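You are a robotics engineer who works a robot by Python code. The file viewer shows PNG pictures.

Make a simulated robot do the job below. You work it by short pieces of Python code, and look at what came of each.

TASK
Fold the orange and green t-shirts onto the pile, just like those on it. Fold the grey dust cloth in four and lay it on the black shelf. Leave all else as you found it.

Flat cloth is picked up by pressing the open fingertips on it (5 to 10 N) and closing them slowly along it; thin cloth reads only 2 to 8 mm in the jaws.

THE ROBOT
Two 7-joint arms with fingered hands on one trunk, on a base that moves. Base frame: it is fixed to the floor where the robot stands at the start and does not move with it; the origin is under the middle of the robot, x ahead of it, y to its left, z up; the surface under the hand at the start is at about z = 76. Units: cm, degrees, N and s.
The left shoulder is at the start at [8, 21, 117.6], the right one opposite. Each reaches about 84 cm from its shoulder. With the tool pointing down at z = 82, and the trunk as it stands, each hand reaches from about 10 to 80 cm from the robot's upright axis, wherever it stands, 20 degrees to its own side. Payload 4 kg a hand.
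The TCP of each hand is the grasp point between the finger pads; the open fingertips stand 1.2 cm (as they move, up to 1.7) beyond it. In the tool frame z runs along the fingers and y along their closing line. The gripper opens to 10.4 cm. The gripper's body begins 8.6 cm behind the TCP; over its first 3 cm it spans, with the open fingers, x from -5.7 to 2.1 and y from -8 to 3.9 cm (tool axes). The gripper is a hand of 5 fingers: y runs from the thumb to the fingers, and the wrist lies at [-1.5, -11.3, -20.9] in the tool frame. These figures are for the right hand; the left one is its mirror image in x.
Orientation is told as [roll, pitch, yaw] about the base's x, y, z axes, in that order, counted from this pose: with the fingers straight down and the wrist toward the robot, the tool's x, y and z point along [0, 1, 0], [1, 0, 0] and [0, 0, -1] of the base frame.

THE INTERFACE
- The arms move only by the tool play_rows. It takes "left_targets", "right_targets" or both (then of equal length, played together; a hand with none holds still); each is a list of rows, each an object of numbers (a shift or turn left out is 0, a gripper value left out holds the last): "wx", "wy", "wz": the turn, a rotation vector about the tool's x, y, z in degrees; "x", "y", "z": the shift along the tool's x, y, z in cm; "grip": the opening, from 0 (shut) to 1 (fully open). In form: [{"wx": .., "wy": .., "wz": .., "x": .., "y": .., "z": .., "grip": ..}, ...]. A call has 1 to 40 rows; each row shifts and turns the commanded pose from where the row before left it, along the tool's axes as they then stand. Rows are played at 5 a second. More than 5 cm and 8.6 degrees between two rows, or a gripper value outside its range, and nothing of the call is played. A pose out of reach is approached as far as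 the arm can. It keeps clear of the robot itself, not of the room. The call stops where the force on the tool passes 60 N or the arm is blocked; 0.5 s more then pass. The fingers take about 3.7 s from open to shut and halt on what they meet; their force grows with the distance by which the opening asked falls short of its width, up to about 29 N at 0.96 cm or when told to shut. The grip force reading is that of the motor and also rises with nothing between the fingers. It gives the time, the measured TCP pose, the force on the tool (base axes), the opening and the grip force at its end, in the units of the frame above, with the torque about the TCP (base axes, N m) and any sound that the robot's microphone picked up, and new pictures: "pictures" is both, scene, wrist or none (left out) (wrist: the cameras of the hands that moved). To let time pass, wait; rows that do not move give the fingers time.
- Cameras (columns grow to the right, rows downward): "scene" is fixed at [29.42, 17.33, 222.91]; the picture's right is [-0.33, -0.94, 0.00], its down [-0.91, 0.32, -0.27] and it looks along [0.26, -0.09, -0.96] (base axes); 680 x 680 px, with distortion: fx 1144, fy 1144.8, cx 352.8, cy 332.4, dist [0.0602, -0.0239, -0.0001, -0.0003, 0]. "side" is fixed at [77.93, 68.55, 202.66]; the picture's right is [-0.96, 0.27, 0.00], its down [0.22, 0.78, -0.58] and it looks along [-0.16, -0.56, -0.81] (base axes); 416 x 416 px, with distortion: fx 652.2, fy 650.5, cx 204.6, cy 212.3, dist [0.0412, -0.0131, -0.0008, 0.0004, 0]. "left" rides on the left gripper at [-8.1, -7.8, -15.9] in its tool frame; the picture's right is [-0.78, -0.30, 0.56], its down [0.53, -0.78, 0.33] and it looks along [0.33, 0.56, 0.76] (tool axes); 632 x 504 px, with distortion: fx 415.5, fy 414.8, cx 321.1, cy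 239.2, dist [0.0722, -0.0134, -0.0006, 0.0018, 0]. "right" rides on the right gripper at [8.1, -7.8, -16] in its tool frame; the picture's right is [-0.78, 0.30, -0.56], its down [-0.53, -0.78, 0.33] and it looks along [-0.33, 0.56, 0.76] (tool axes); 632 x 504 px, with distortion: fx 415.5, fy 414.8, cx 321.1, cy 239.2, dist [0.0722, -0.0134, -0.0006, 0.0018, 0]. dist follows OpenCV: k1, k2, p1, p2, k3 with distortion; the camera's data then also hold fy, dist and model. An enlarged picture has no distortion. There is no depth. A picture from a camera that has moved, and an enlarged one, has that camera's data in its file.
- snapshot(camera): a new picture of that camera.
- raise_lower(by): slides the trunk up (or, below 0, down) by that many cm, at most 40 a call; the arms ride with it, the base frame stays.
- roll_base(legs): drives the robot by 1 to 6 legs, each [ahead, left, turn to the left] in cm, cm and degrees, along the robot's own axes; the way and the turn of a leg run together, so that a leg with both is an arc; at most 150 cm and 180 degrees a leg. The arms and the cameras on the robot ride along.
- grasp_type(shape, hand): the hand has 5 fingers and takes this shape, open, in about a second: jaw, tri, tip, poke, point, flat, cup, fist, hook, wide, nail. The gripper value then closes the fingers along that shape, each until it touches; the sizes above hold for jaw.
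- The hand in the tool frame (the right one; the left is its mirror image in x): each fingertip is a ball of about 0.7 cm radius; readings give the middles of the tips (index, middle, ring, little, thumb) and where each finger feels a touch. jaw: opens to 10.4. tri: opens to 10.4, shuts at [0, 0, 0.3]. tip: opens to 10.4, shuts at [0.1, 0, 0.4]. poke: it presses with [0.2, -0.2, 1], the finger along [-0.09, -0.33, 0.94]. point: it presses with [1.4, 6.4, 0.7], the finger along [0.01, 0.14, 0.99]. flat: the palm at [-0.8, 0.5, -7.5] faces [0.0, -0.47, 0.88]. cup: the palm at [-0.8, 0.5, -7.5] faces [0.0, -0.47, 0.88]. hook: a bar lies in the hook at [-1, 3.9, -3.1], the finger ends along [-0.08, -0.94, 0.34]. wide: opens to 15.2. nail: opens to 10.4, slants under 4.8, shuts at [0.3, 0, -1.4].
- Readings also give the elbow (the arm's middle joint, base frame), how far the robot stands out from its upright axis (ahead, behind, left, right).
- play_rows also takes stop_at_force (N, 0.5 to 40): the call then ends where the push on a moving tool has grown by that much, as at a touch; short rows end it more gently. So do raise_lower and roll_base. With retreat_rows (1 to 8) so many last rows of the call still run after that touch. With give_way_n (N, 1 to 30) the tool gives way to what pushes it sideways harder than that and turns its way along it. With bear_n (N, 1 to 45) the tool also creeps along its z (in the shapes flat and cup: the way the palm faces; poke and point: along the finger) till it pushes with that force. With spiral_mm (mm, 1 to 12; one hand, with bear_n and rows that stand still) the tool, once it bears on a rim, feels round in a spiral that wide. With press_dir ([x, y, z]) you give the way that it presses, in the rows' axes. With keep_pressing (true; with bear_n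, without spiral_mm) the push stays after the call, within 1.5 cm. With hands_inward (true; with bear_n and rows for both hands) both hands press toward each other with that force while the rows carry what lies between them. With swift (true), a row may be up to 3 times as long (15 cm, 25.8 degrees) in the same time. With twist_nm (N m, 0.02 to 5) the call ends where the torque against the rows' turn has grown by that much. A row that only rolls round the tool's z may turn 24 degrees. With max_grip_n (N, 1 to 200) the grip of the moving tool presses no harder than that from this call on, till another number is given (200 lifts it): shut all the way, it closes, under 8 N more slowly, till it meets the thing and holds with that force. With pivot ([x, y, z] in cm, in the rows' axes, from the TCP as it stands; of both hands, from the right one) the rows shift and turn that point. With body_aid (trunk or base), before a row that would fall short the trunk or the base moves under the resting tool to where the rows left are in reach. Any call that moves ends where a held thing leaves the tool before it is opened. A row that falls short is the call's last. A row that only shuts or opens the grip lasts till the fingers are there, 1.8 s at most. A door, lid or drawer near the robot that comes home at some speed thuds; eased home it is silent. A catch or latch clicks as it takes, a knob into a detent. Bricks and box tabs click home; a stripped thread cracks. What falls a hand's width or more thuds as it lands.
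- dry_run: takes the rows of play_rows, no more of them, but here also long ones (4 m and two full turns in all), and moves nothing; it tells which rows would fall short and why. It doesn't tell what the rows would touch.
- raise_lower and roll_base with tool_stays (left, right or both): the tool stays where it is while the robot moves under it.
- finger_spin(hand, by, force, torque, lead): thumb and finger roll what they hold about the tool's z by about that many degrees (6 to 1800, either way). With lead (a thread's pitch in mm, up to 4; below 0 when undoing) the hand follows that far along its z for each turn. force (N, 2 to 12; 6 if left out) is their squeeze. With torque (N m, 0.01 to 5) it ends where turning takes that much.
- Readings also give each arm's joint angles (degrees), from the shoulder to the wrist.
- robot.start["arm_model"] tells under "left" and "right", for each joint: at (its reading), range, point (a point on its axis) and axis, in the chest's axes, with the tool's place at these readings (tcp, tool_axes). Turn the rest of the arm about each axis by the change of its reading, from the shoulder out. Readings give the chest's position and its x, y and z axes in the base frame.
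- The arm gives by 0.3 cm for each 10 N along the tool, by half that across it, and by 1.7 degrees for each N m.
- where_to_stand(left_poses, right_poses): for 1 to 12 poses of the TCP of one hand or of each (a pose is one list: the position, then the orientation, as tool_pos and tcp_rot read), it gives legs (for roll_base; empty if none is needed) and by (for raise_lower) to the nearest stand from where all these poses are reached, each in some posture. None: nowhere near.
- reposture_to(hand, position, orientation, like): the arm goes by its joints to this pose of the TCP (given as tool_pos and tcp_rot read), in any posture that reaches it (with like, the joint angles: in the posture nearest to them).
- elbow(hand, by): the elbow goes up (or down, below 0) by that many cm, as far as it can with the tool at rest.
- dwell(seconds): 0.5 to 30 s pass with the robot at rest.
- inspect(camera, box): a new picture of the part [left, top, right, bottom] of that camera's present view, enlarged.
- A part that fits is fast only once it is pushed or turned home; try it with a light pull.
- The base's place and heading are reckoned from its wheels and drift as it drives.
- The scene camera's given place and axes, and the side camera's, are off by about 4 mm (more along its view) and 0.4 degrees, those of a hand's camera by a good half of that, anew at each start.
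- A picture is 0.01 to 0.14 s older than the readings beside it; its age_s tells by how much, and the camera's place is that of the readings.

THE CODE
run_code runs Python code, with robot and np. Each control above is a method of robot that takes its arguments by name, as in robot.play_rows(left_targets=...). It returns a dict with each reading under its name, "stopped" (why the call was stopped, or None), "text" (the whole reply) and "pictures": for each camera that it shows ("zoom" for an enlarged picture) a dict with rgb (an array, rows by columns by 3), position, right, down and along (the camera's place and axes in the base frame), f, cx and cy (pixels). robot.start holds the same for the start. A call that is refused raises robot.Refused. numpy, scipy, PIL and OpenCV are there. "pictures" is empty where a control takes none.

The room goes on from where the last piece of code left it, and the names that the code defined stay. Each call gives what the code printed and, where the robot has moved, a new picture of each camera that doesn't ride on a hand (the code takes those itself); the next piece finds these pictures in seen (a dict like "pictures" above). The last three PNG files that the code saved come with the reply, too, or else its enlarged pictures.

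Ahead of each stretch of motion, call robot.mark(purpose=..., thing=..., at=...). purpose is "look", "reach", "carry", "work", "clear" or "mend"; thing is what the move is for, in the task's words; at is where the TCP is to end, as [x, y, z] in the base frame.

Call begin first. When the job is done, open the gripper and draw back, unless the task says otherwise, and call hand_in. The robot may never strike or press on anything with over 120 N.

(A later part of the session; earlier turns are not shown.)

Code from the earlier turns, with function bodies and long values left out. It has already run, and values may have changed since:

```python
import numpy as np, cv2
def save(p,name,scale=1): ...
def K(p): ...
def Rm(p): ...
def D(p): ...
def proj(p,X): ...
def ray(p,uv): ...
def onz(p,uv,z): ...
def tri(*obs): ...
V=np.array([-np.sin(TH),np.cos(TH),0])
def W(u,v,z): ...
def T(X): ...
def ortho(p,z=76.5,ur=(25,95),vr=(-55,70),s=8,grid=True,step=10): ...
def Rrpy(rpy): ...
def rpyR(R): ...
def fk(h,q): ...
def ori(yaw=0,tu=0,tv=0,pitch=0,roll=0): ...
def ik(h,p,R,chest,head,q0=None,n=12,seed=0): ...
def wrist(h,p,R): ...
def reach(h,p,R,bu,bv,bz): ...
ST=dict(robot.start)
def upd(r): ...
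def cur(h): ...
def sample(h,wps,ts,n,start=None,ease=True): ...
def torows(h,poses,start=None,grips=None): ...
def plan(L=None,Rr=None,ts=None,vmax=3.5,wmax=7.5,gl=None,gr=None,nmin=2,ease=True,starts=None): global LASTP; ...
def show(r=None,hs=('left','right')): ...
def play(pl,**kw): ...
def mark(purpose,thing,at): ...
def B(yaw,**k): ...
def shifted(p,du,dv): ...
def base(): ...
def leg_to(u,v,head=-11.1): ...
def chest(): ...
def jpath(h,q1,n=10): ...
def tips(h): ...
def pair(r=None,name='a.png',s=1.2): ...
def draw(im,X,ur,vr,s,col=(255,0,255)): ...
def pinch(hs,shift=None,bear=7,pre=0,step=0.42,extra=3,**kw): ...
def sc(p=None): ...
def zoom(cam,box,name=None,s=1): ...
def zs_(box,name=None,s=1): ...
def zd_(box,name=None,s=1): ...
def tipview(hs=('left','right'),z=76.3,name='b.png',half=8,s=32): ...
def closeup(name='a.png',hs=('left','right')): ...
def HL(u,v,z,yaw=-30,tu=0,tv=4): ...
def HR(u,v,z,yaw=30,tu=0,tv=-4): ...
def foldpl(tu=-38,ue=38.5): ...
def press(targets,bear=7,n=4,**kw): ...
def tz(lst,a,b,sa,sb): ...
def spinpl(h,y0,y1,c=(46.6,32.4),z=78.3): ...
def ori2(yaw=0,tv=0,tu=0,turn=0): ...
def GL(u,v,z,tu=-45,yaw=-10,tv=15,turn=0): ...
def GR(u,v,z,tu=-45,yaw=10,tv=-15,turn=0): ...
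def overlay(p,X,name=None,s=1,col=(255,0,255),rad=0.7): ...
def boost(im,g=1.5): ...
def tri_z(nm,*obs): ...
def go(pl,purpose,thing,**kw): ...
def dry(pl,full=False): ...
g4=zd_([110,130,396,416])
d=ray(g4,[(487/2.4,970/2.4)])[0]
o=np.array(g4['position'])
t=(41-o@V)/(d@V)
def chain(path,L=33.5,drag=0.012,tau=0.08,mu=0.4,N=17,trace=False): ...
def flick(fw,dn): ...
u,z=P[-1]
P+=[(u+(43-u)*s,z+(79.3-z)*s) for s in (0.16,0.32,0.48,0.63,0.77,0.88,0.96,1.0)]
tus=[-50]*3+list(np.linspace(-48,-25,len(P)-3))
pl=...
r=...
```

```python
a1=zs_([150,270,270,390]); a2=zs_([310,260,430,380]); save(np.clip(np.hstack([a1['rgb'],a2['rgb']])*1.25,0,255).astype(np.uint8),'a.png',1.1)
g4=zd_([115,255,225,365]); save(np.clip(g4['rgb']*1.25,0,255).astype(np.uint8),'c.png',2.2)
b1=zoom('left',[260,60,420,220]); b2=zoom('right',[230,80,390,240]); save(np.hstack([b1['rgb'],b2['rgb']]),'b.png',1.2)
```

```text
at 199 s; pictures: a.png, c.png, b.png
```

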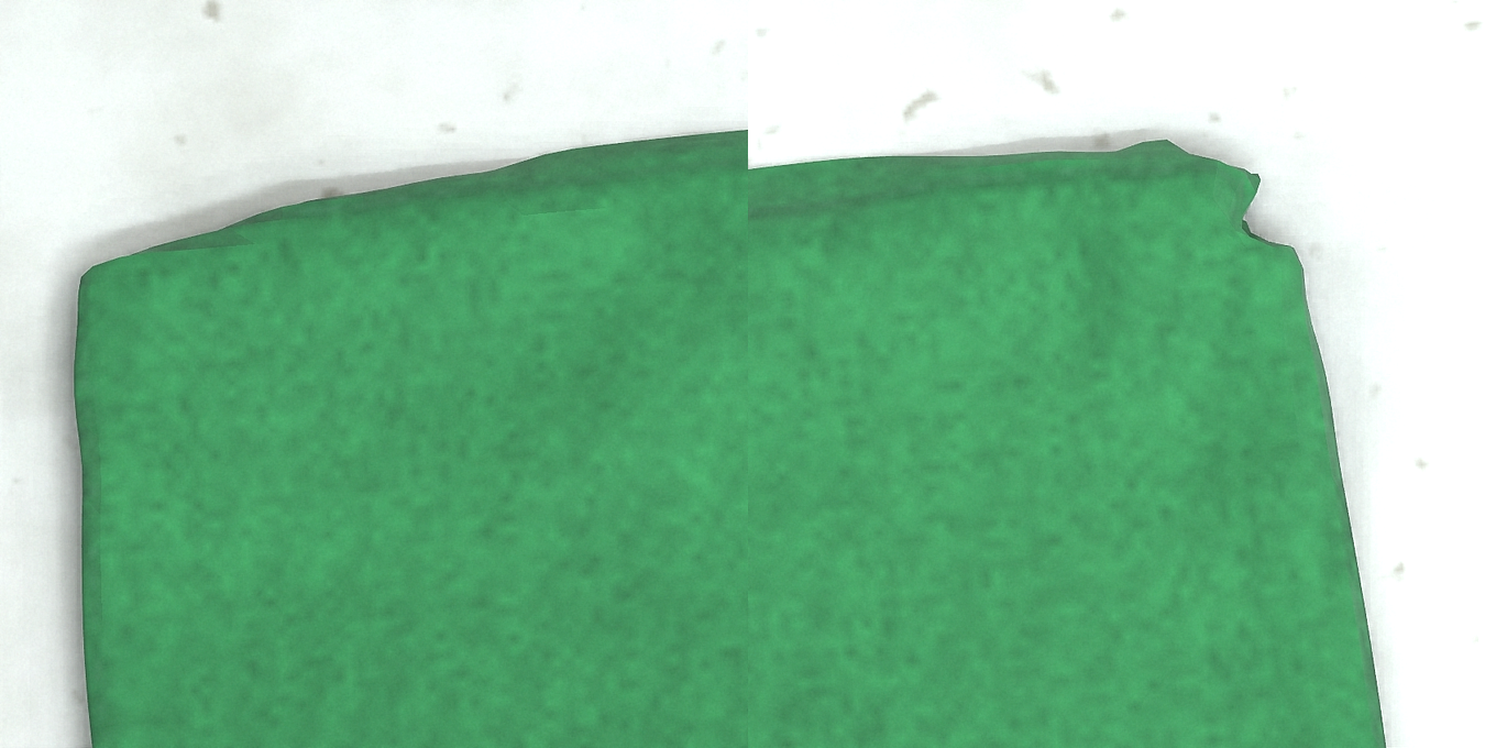

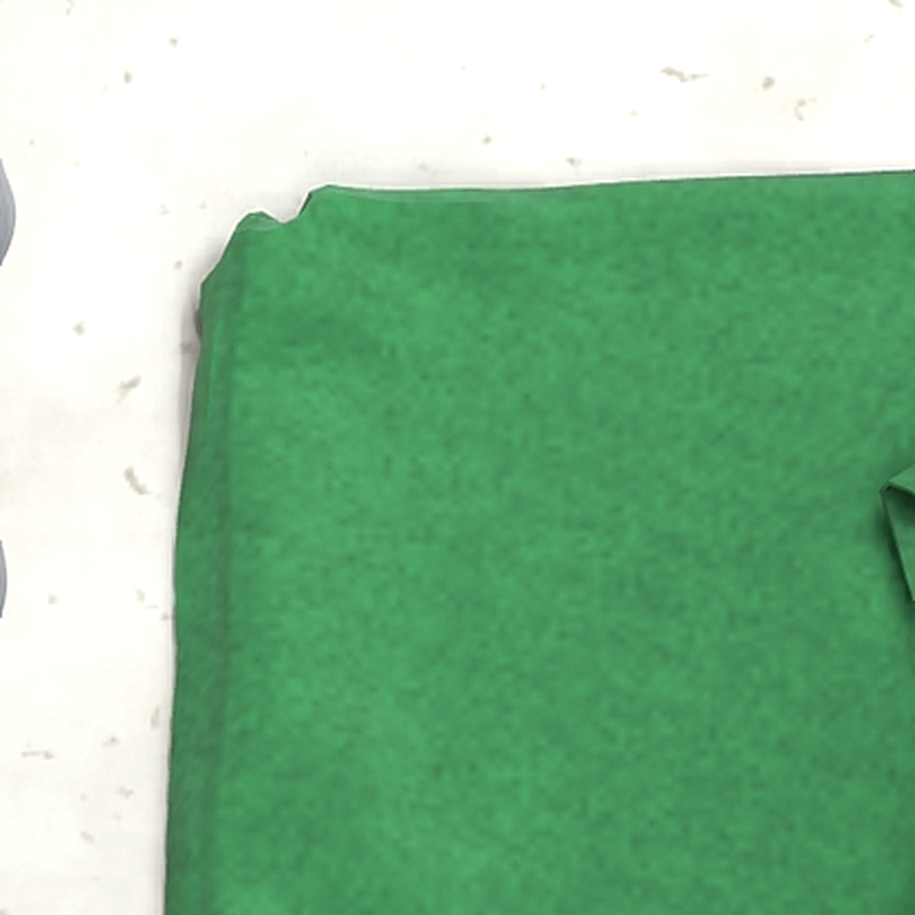

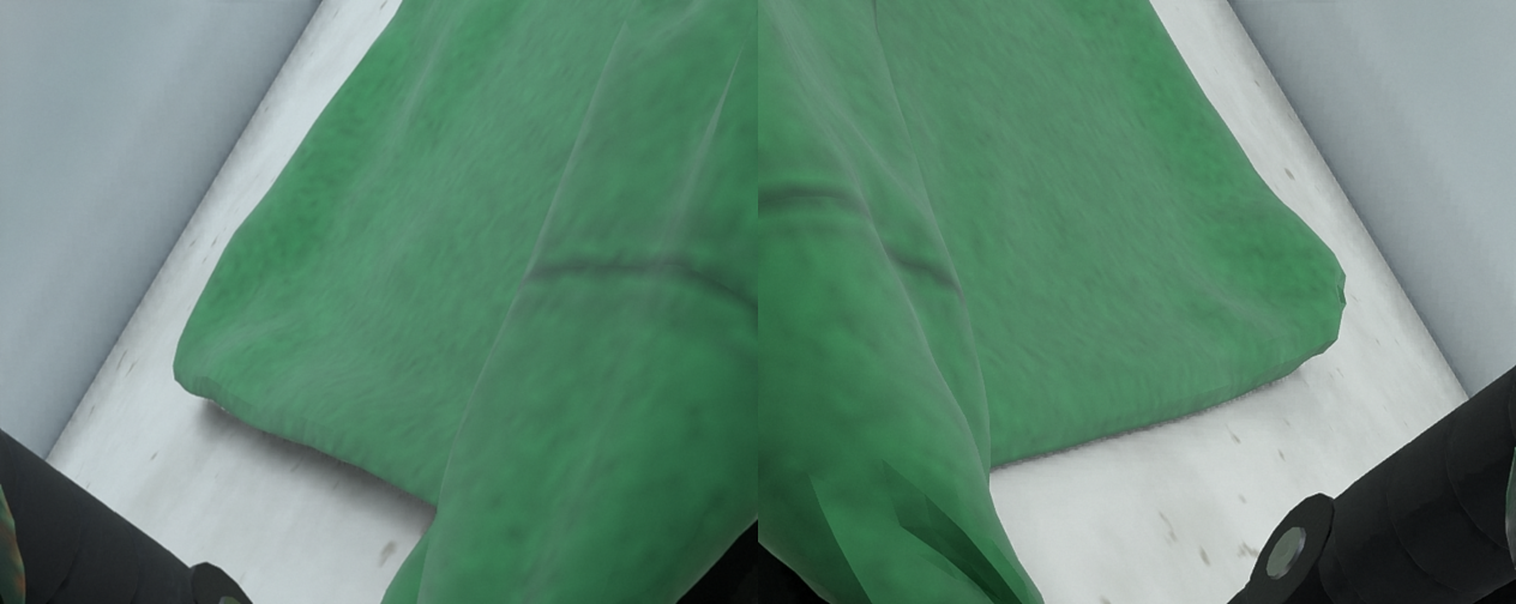

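```python
g3=zs_([225,385,385,545]); save(np.clip(g3['rgb']*1.3,0,255).astype(np.uint8),'b.png',1.4)
g4=zd_([200,280,300,380]); save(np.clip(g4['rgb']*1.3,0,255).astype(np.uint8),'c.png',2.2)
```

```text
at 199 s; pictures: b.png, c.png
```

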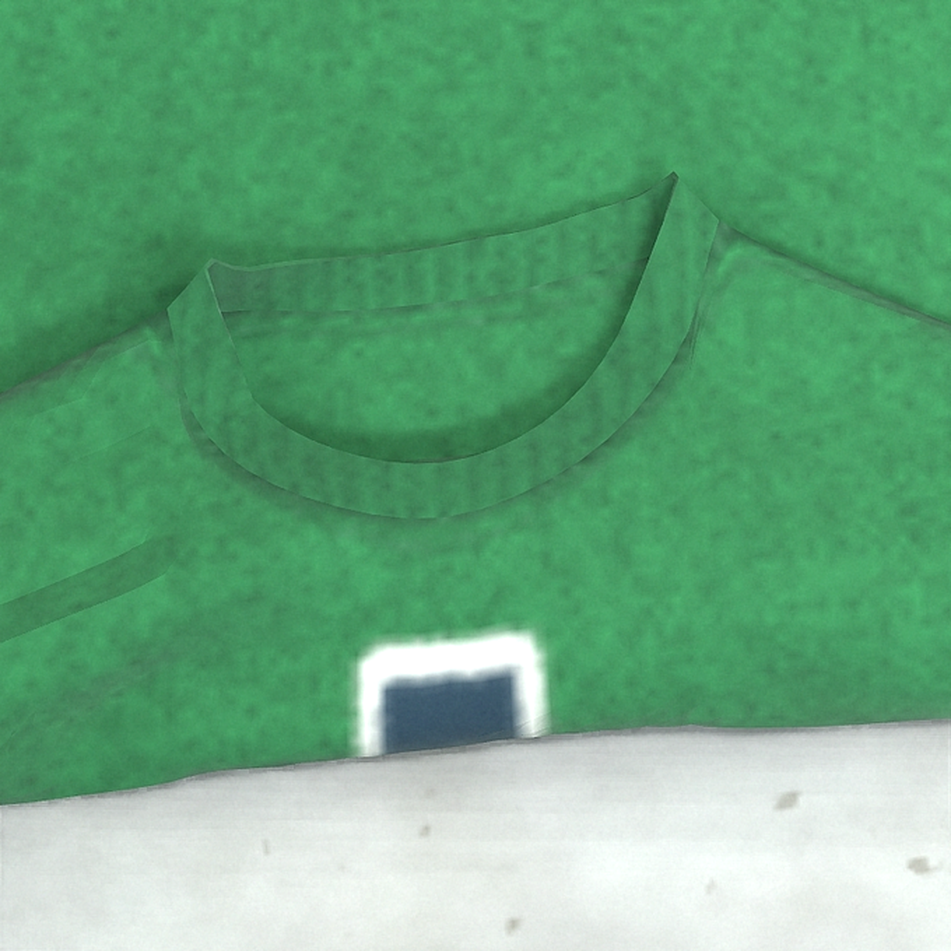

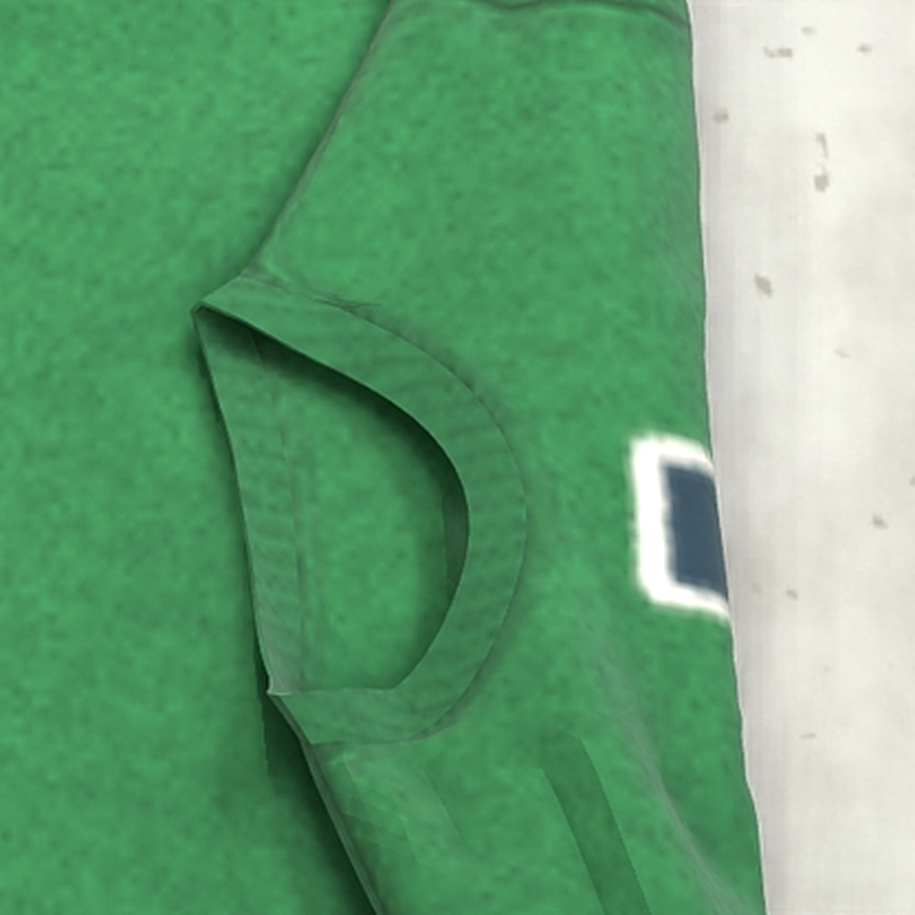

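```python
tz([('tipR',(675,173),(194,312)),('tipL',(211,261),(268,691)),('neckR',(717,222),(243,277)),('neckL',(168,308),(311,742)),('front low',(420,463),(468,530)),('screen',(384,683),(672,578)),('screen',(512,668),(663,463))],g3,g4,1.4,2.2)
```

```text
tipR [54.93 19.59 77.75] [0.07, 0.07]
tipL [54.2  29.69 79.27] [0.01, 0.01]
neckR [53.71 18.84 77.86] [0.06, 0.06]
neckL [53.36 30.77 78.88] [0.04, 0.04]
front low [49.32 25.88 78.56] [0.05, 0.05]
screen [44.84 27.25 78.25] [0.03, 0.03]
screen [44.71 24.54 78.46] [0.06, 0.06]
at 199 s; pictures: none, as the robot has not moved
```

```python
pl=plan(L=[(W(43,48.9,78.3),ori(-30,tu=-15))],Rr=[(W(42.9,3.2,78.3),ori(30,tu=-15))],nmin=3)
for k in pl: pl[k]+=[dict(grip=0.15),dict(grip=0.25),dict(grip=0.35)]
r=go(pl,'clear','green t-shirt')
pl=plan(L=[(W(43,51,81),ori(-28,tu=-10)),(W(47,45,86),ori(-20,tu=3)),(W(51.5,36.5,85),ori(-14,tu=15,tv=4))],Rr=[(W(43,1,81),ori(28,tu=-10)),(W(47,6,86),ori(20,tu=3)),(W(51.5,14.5,85),ori(14,tu=15,tv=-4))],vmax=3.5,gl=0.9,gr=0.9)
r=go(pl,'reach','green t-shirt'); a,b=pair()
save(ortho(sc(),76.6,(24,88),(-6,60),14,step=5),'b.png')
```

```text
6 rows: every row is in reach
stopped: None t 201.6
left uvz [43.06 48.82 78.33] y [ 0.84 -0.5   0.22] z [ 0.26  0.   -0.97] F [-0.6, 1.4, -1.5] w 3.55 gf 0.1 elb [ 1. 45. 90.] q [  5. -22.  18. 118.  44. -62. -61.]
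right uvz [42.93  3.23 78.26] y [0.84 0.5  0.23] z [ 0.26  0.   -0.97] F [-0.8, -0.4, -1.0] w 3.55 gf 0.0 elb [ 2.  9. 90.] q [ 16. -21.  11. 118.  44. -65. -65.]
10 rows: every row is in reach
stopped: None t 204.2
left uvz [51.42 36.48 84.96] y [ 0.94 -0.25 -0.24] z [-0.26 -0.07 -0.96] F [-1.2, 1.3, -0.9] w 9.13 gf 0.0 elb [23. 45. 89.] q [ -14.   22.    6.  103.    7. -102.   -1.]
right uvz [51.51 14.53 85.01] y [ 0.94  0.25 -0.24] z [-0.26  0.07 -0.96] F [-2.1, -0.7, 0.2] w 9.52 gf 0.1 elb [23.  6. 89.] q [  -4.   22.   -3.  103.   10. -102.   -1.]
at 204 s; pictures: scene, side, a.png, b.png
```

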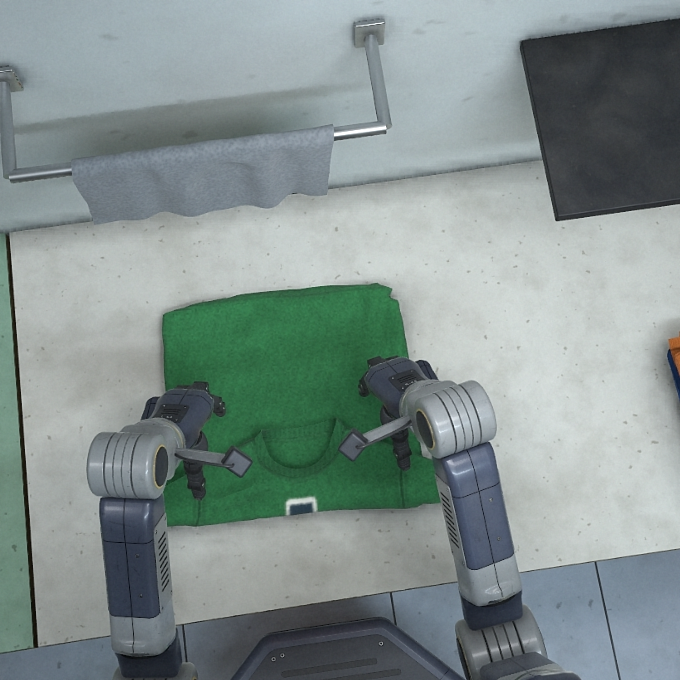

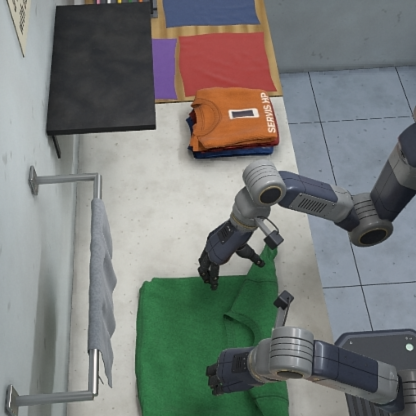

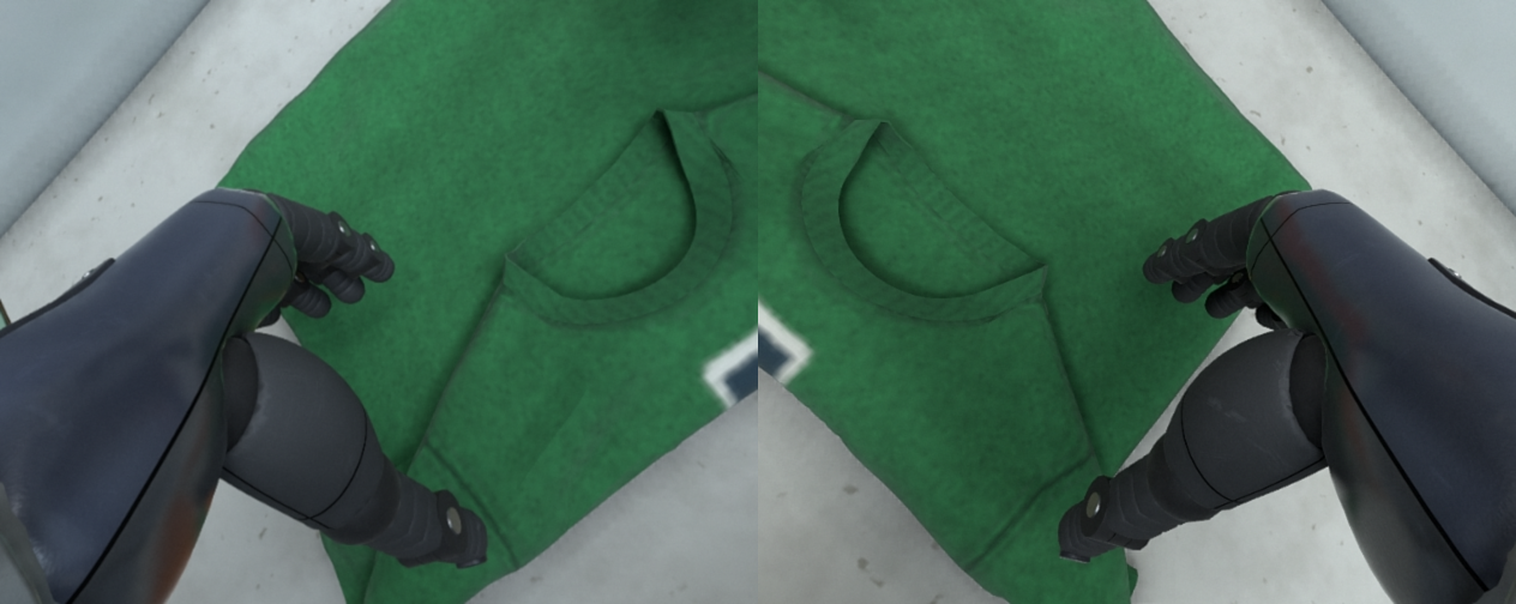

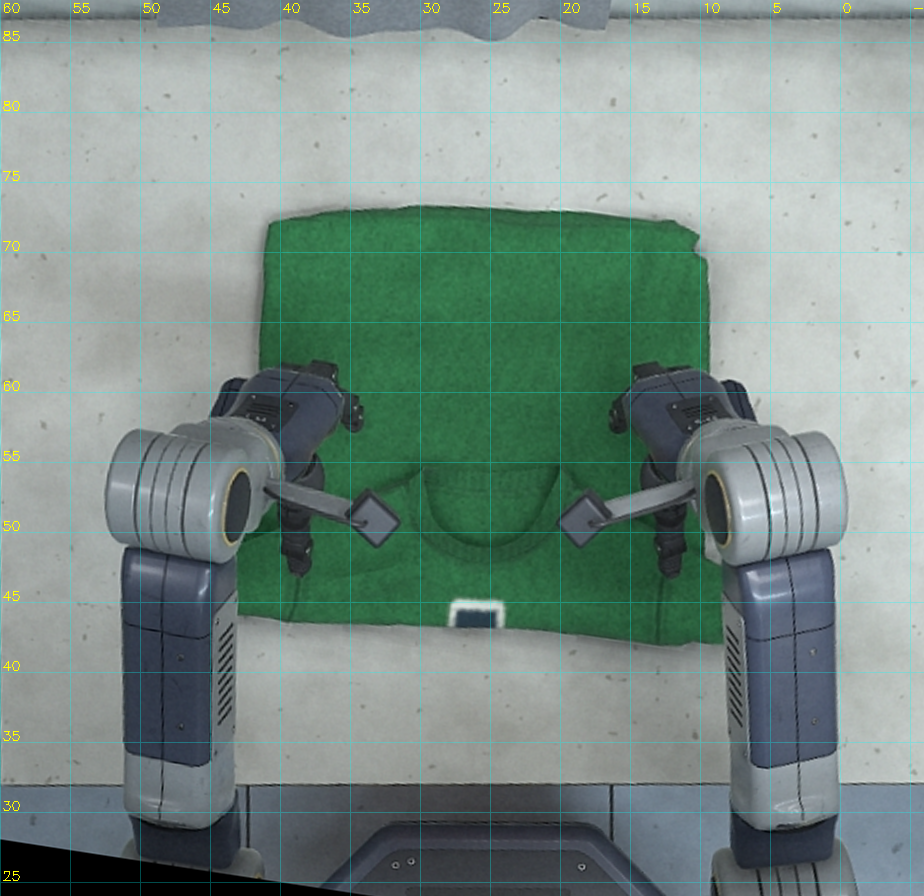

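```python
def bytip(h,X,R,i=1): return (X-R@np.array(ST[h+'_fingertips'][i]),R)
RL=ori(-14,tu=15,tv=0); RR=ori(14,tu=15,tv=0)
print([T(RL@np.array(t)) for t in ST['left_fingertips']])
pl=plan(L=[bytip('left',W(56,33.6,79),RL),bytip('left',W(54.3,33.6,77.2),RL),bytip('left',W(49.5,33.6,77.2),RL)],Rr=[bytip('right',W(56,16.6,79),RR),bytip('right',W(54.3,16.6,77.2),RR),bytip('right',W(49.5,16.6,77.2),RR)],vmax=2)
r=go(pl,'work','green t-shirt'); a,b=pair(); zd_([170,240,330,400],'c.png',2.2);
```

```text
[array([ 4.8 , -1.92, -1.75]), array([ 5.21, -0.31, -1.84]), array([ 5.83,  1.38, -1.57]), array([6.4 , 3.  , 0.02]), array([-5.12,  1.34,  1.09])]
8 rows: every row is in reach
stopped: None t 206.2
left uvz [44.32 33.88 79.03] y [ 0.94 -0.25 -0.25] z [-0.25 -0.01 -0.97] F [0.6, 1.1, -1.8] w 9.13 gf 0.0 elb [14. 47. 88.] q [-20.   4.   1. 110.   1. -92.   7.]
right uvz [44.33 16.36 78.98] y [ 0.94  0.24 -0.25] z [-0.26  0.   -0.97] F [-1.0, 0.0, 0.6] w 9.52 gf 0.1 elb [14.  5. 88.] q [ -9.   4.  -7. 111.   3. -92.   3.]
at 206 s; pictures: scene, side, a.png, c.png
```

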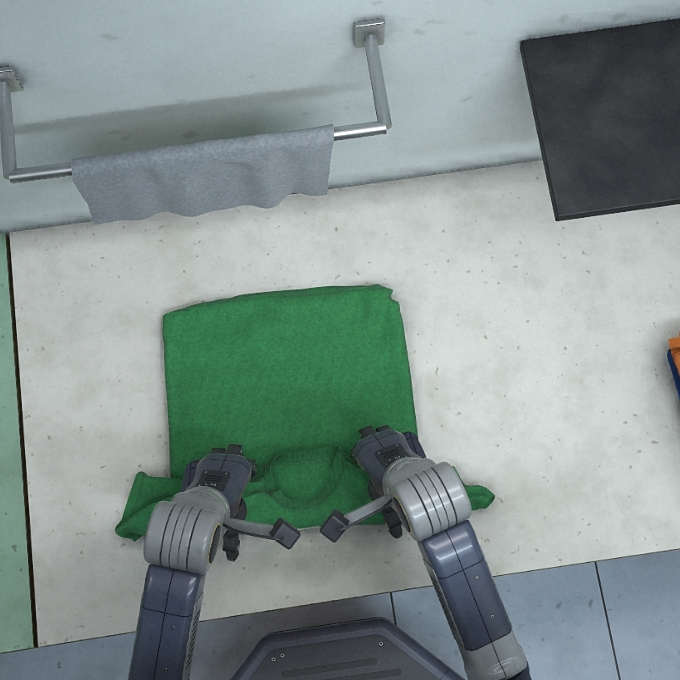

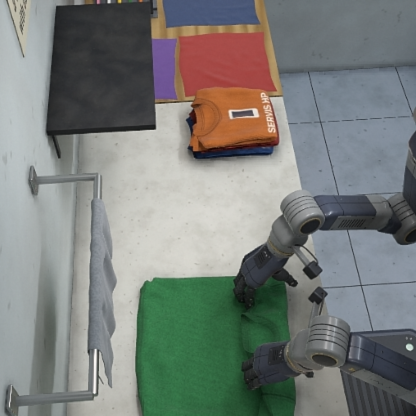

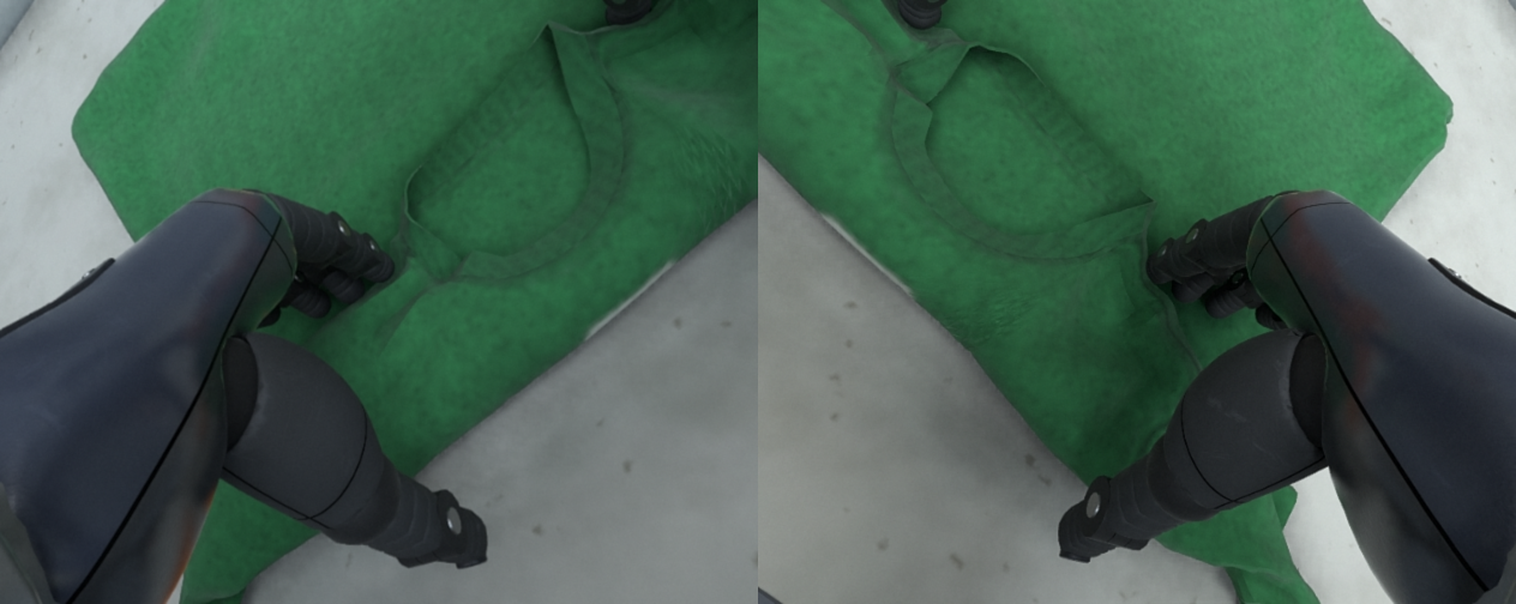

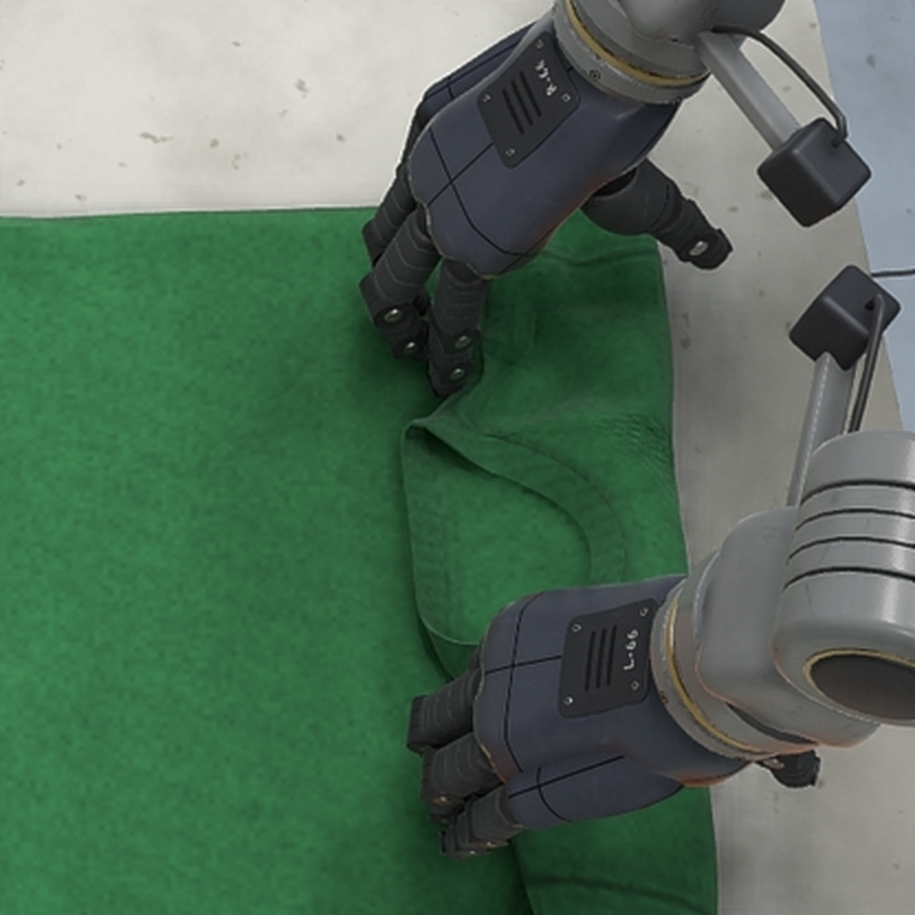

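```python
print([T(cur(h)[0]) for h in ('left','right')])
```

```text
[array([44.32, 33.88, 79.03]), array([44.33, 16.36, 78.98])]
at 206 s; pictures: none, as the robot has not moved
```

```python
a,b=pair()
p=sc(); save(p['rgb'],'b.png',1.4)
d=robot.snapshot(camera='side')['pictures']['side']
z=zoom('side',[130,90,400,330],'c.png',1.3)
print(tips('left'),tips('right'))
```

```text
[[54.35 21.88 77.31]
 [55.06 23.37 77.21]
 [56.01 24.91 77.47]
 [56.88 26.41 79.06]
 [45.24 27.03 80.09]] [[51.74  8.48 77.27]
 [51.78  6.75 77.17]
 [52.04  5.05 77.39]
 [52.3   3.4  79.  ]
 [41.39  7.21 80.03]]
at 206 s; pictures: a.png, b.png, c.png
```

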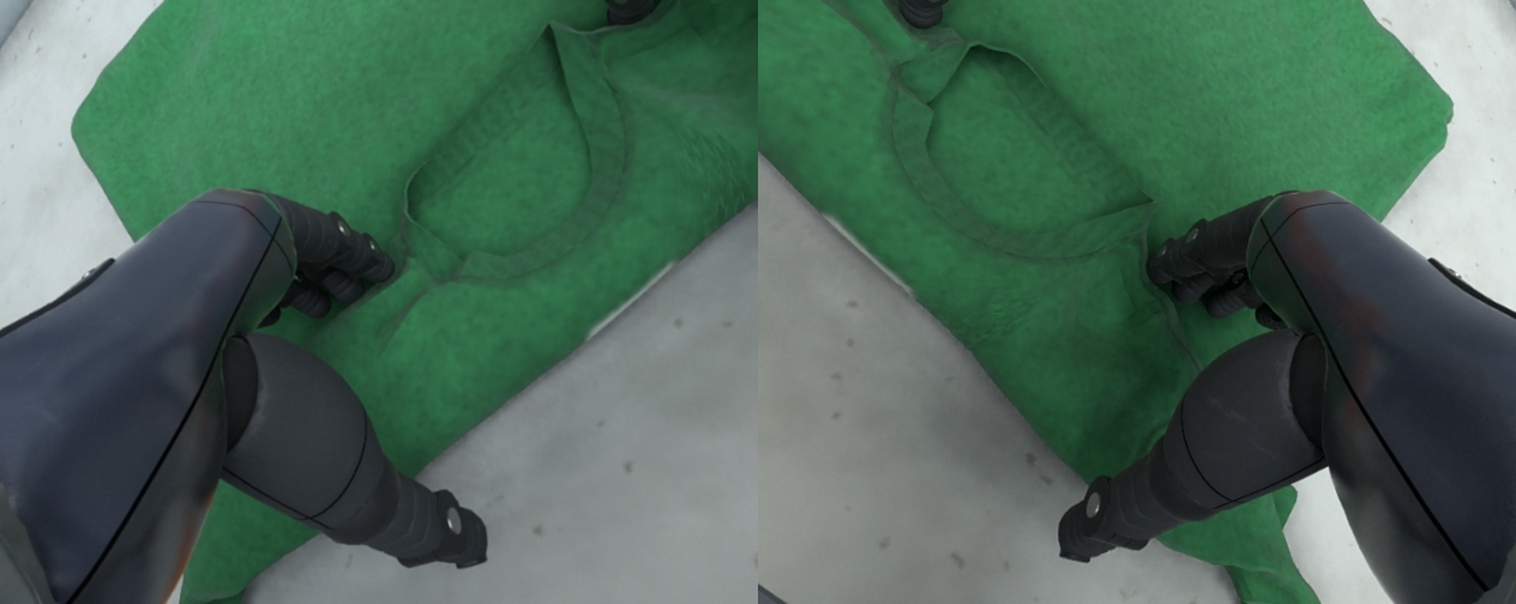

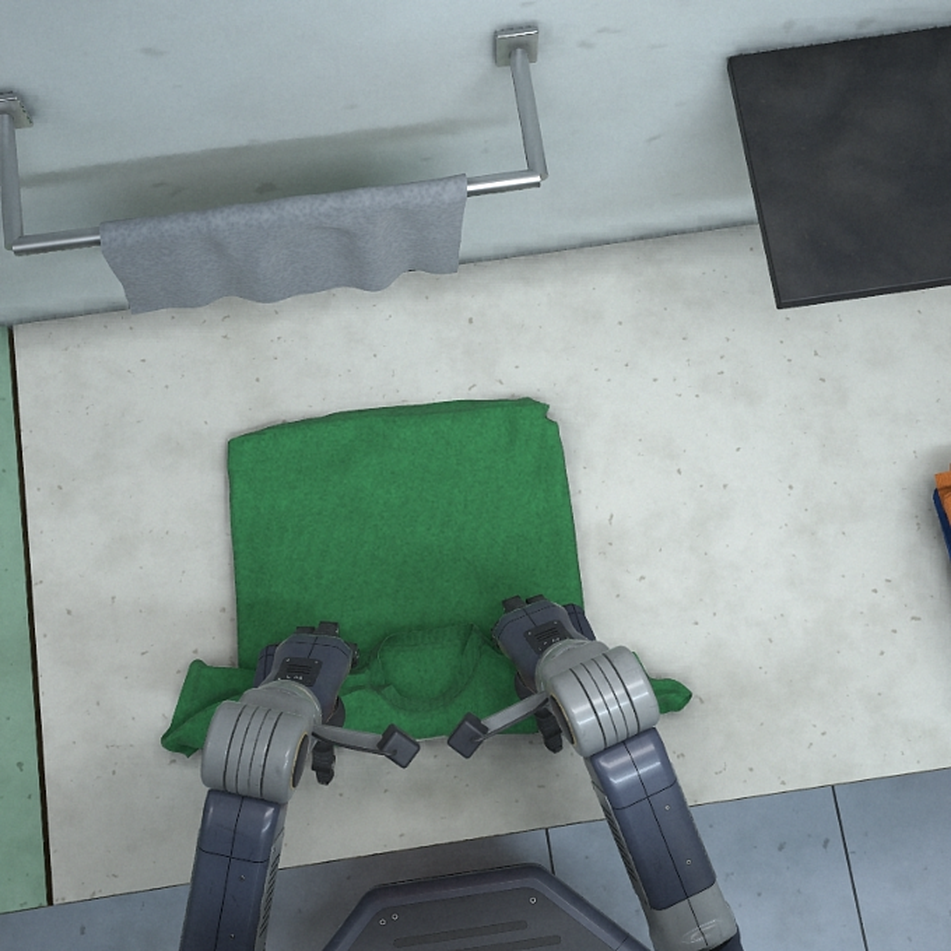

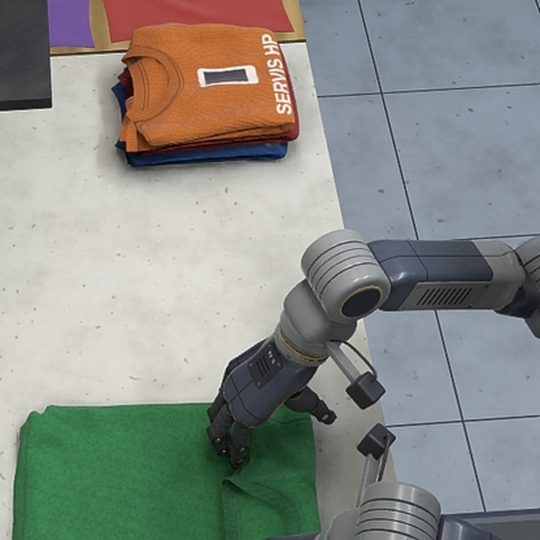

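```python
RL=cur('left')[1]; RR=cur('right')[1]
pl=plan(L=[(W(27.0,33.6,79.05),RL)],Rr=[(W(27.0,16.9,79.05),RR)],vmax=1.5)
r=dry(pl)
pl=plan(L=[(W(36.5,33.8,79.05),RL)],Rr=[(W(36.5,16.6,79.05),RR)],vmax=1.3)
r=go(pl,'work','green t-shirt')
a,b=pair()
z=zs_([60,260,400,600],'b.png',1.3)
print(T(tips('left')),T(tips('right')))
```

```text
15 rows: every row is in reach
8 rows: every row is in reach
stopped: None t 208.5
left uvz [36.54 33.74 79.05] y [ 0.94 -0.25 -0.25] z [-0.25 -0.01 -0.97] F [1.5, 0.5, -0.5] w 9.14 gf 0.1 elb [ 7. 50. 88.] q [-24. -10.  -3. 123.  -2. -90.  14.]
right uvz [36.45 16.56 79.01] y [ 0.94  0.24 -0.25] z [-0.26  0.   -0.97] F [-1.3, 0.0, -0.2] w 9.52 gf 0.0 elb [ 6.  3. 89.] q [-11. -12. -10. 124.  -1. -90.   7.]
[[41.34 31.79 77.33]
 [41.76 33.4  77.23]
 [42.38 35.09 77.49]
 [42.95 36.72 79.08]
 [31.41 35.09 80.11]] [[41.26 18.49 77.3 ]
 [41.64 16.8  77.2 ]
 [42.22 15.19 77.41]
 [42.8  13.62 79.02]
 [31.36 15.23 80.06]]
at 209 s; pictures: scene, side, a.png, b.png
```

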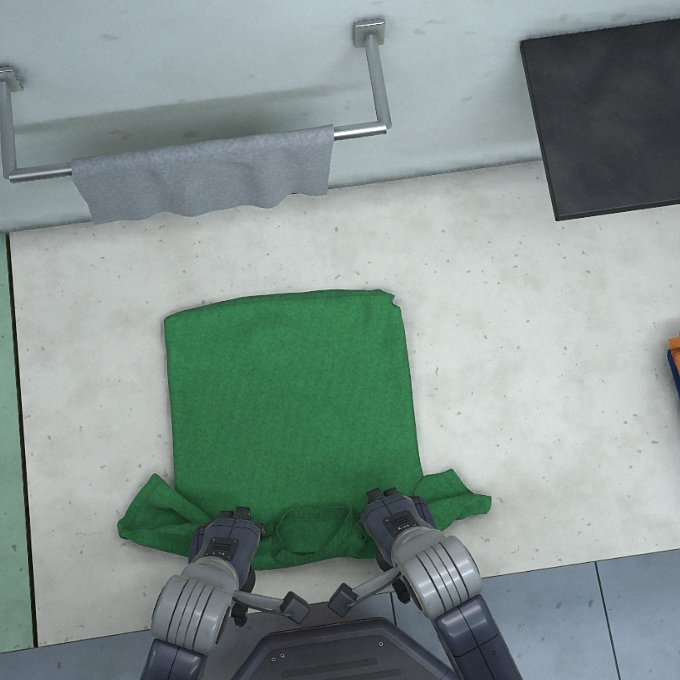

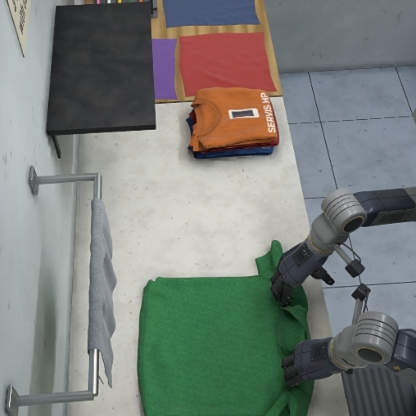

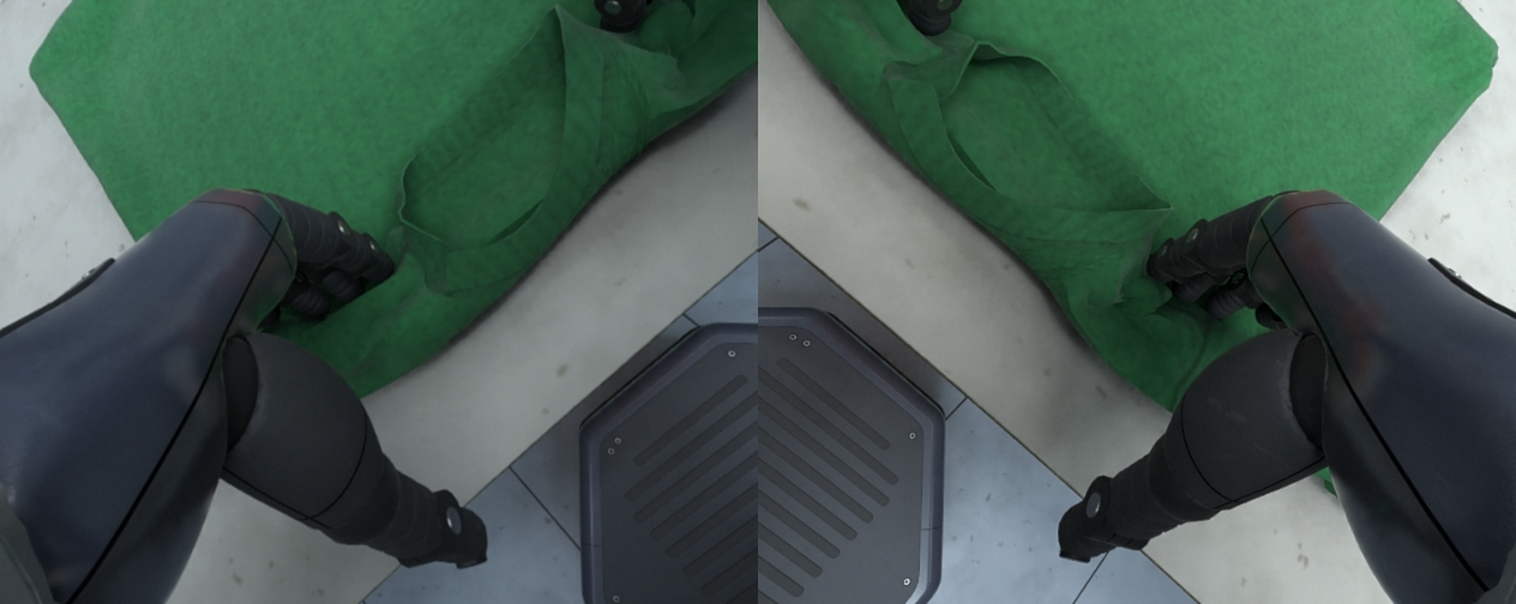

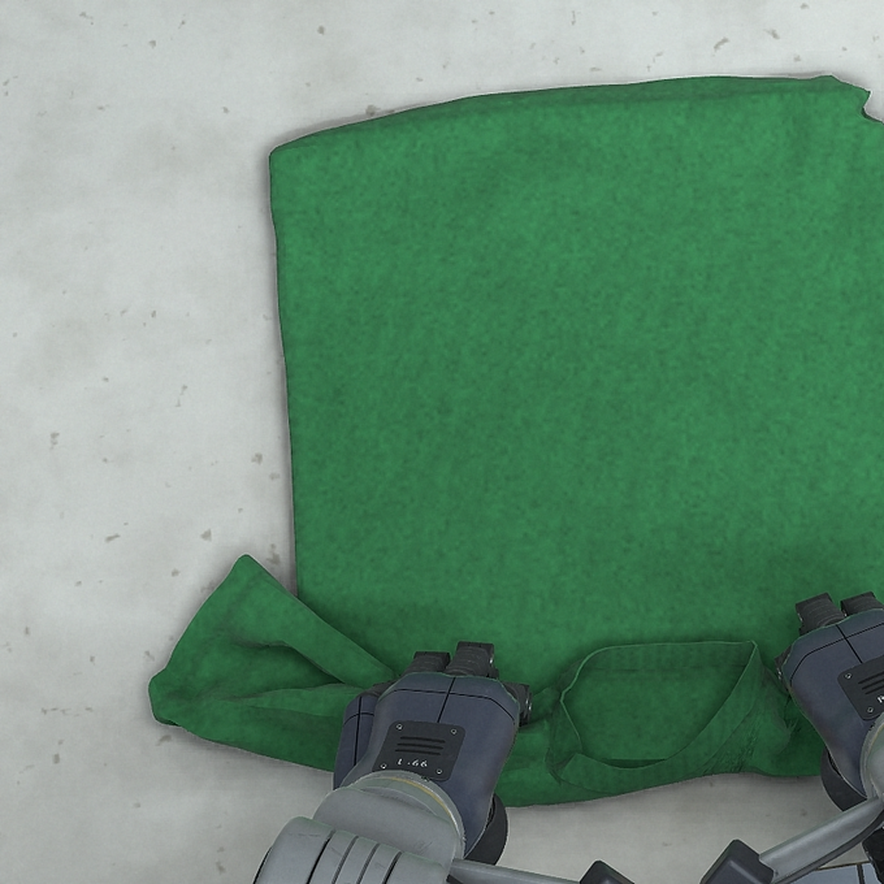

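```python
pl=plan(L=[(W(30.0,33.8,79.1),RL)],Rr=[(W(30.0,16.6,79.1),RR)],vmax=1.3)
r=go(pl,'work','green t-shirt')
a,b=pair()
z=zs_([80,380,520,680],'b.png',1.3)
print(T(tips('left')),T(tips('right')))
```

```text
7 rows: every row is in reach
stopped: None t 211.1
left uvz [30.   33.82 79.13] y [ 0.94 -0.25 -0.25] z [-0.25 -0.01 -0.97] F [0.1, 1.0, -0.9] w 9.14 gf 0.1 elb [ 2. 54. 91.] q [-27. -24.  -9. 131.  -8. -85.  21.]
right uvz [30.02 16.69 79.1 ] y [ 0.94  0.24 -0.25] z [-0.26  0.   -0.97] F [0.4, 0.8, 0.6] w 9.52 gf 0.0 elb [-1.  1. 92.] q [-14. -26. -13. 132.  -6. -84.  11.]
[[34.8  31.88 77.41]
 [35.22 33.48 77.31]
 [35.85 35.17 77.57]
 [36.41 36.81 79.16]
 [24.88 35.17 80.19]] [[34.82 18.62 77.39]
 [35.2  16.94 77.28]
 [35.78 15.32 77.49]
 [36.36 13.75 79.1 ]
 [24.93 15.37 80.16]]
at 211 s; pictures: scene, side, a.png, b.png
```

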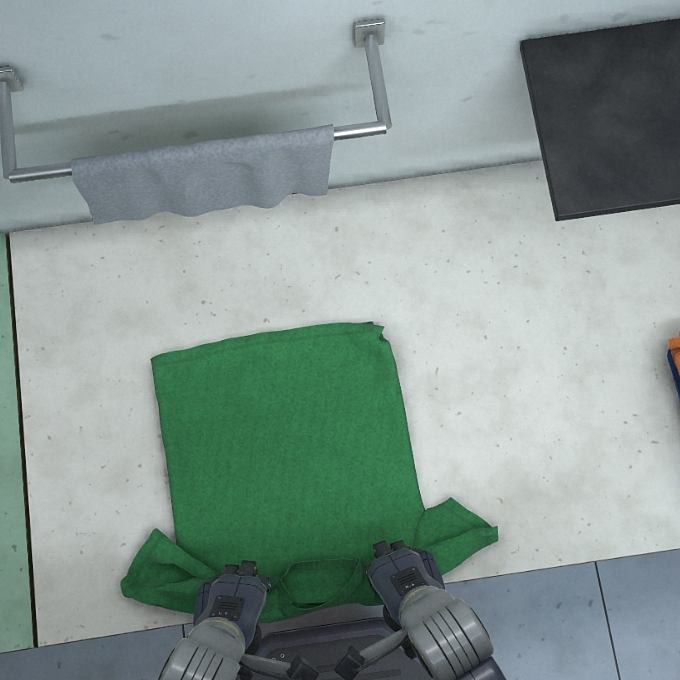

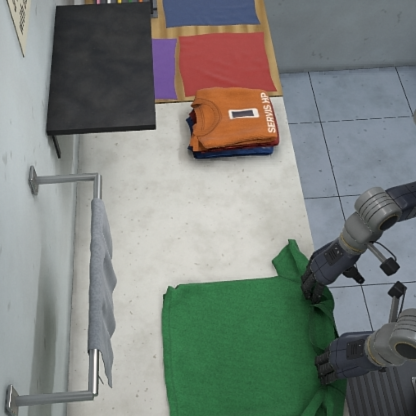

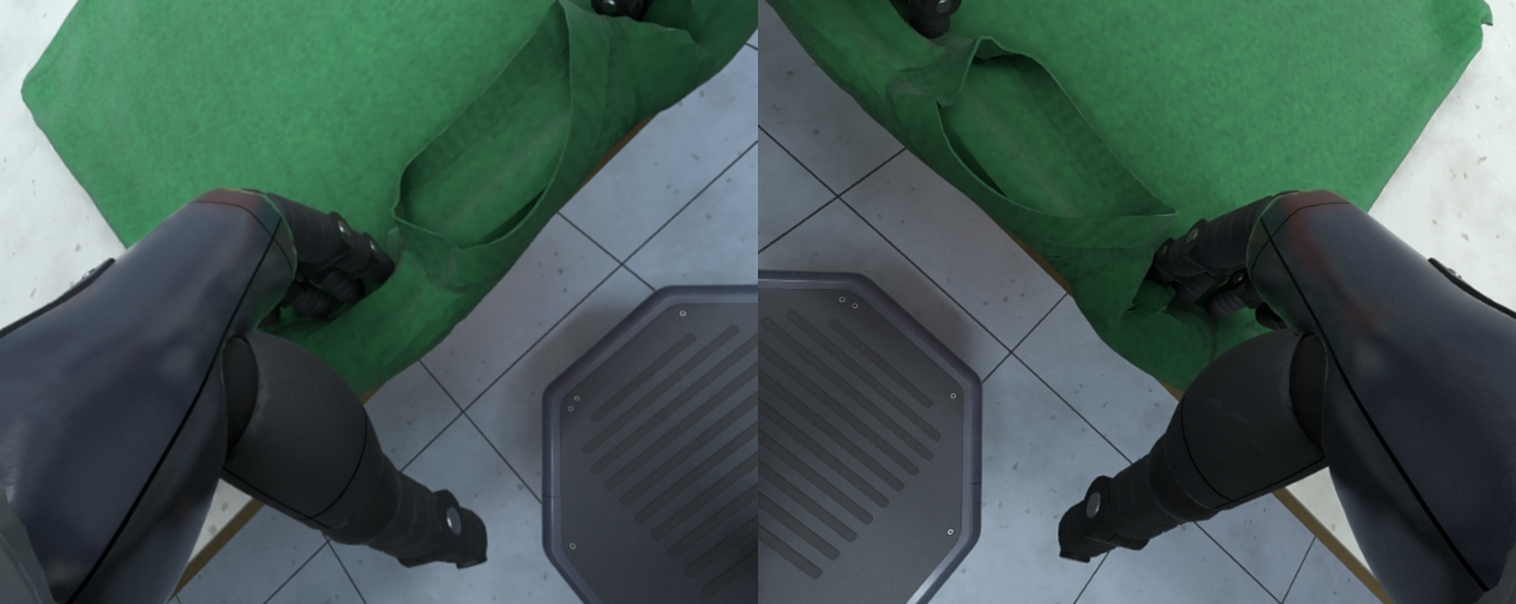

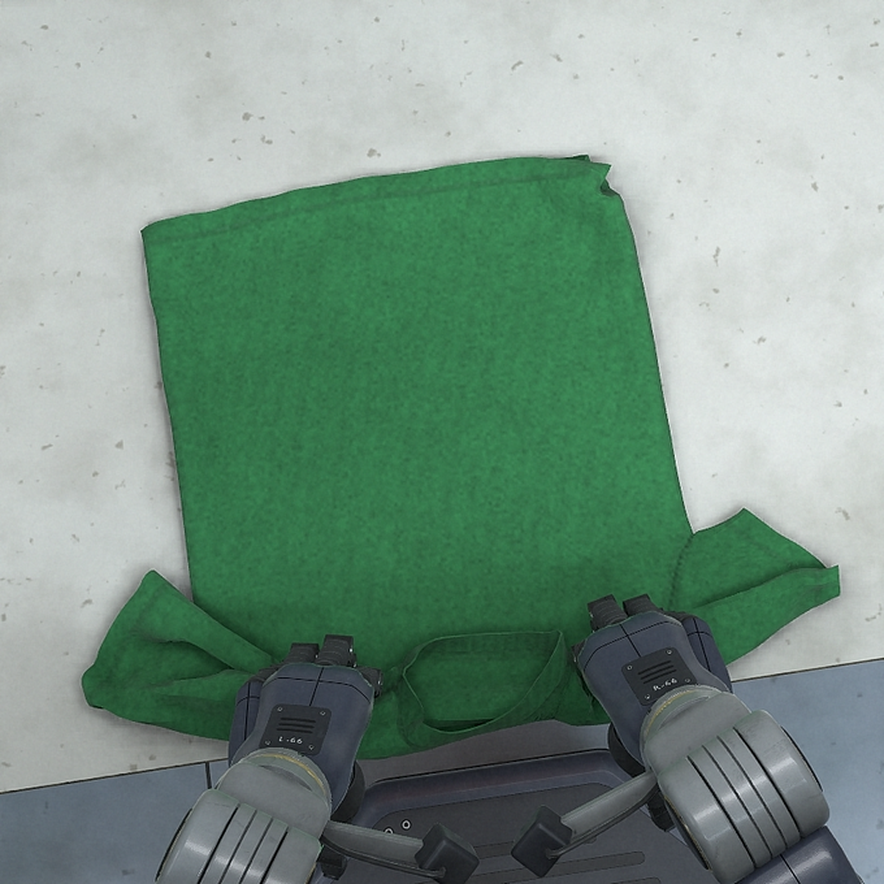

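```python
za=zoom('left',[250,0,632,382]); zb=zoom('right',[0,0,382,382])
save(np.hstack([za['rgb'],zb['rgb']]),'a.png',1.4)
print(za['rgb'].shape)
zd=zd_([250,230,416,416],'b.png',2)
z=zs_([200,500,440,680],'c.png',1.6)
```

```text
(504, 632, 3)
at 211 s; pictures: a.png, b.png, c.png
```

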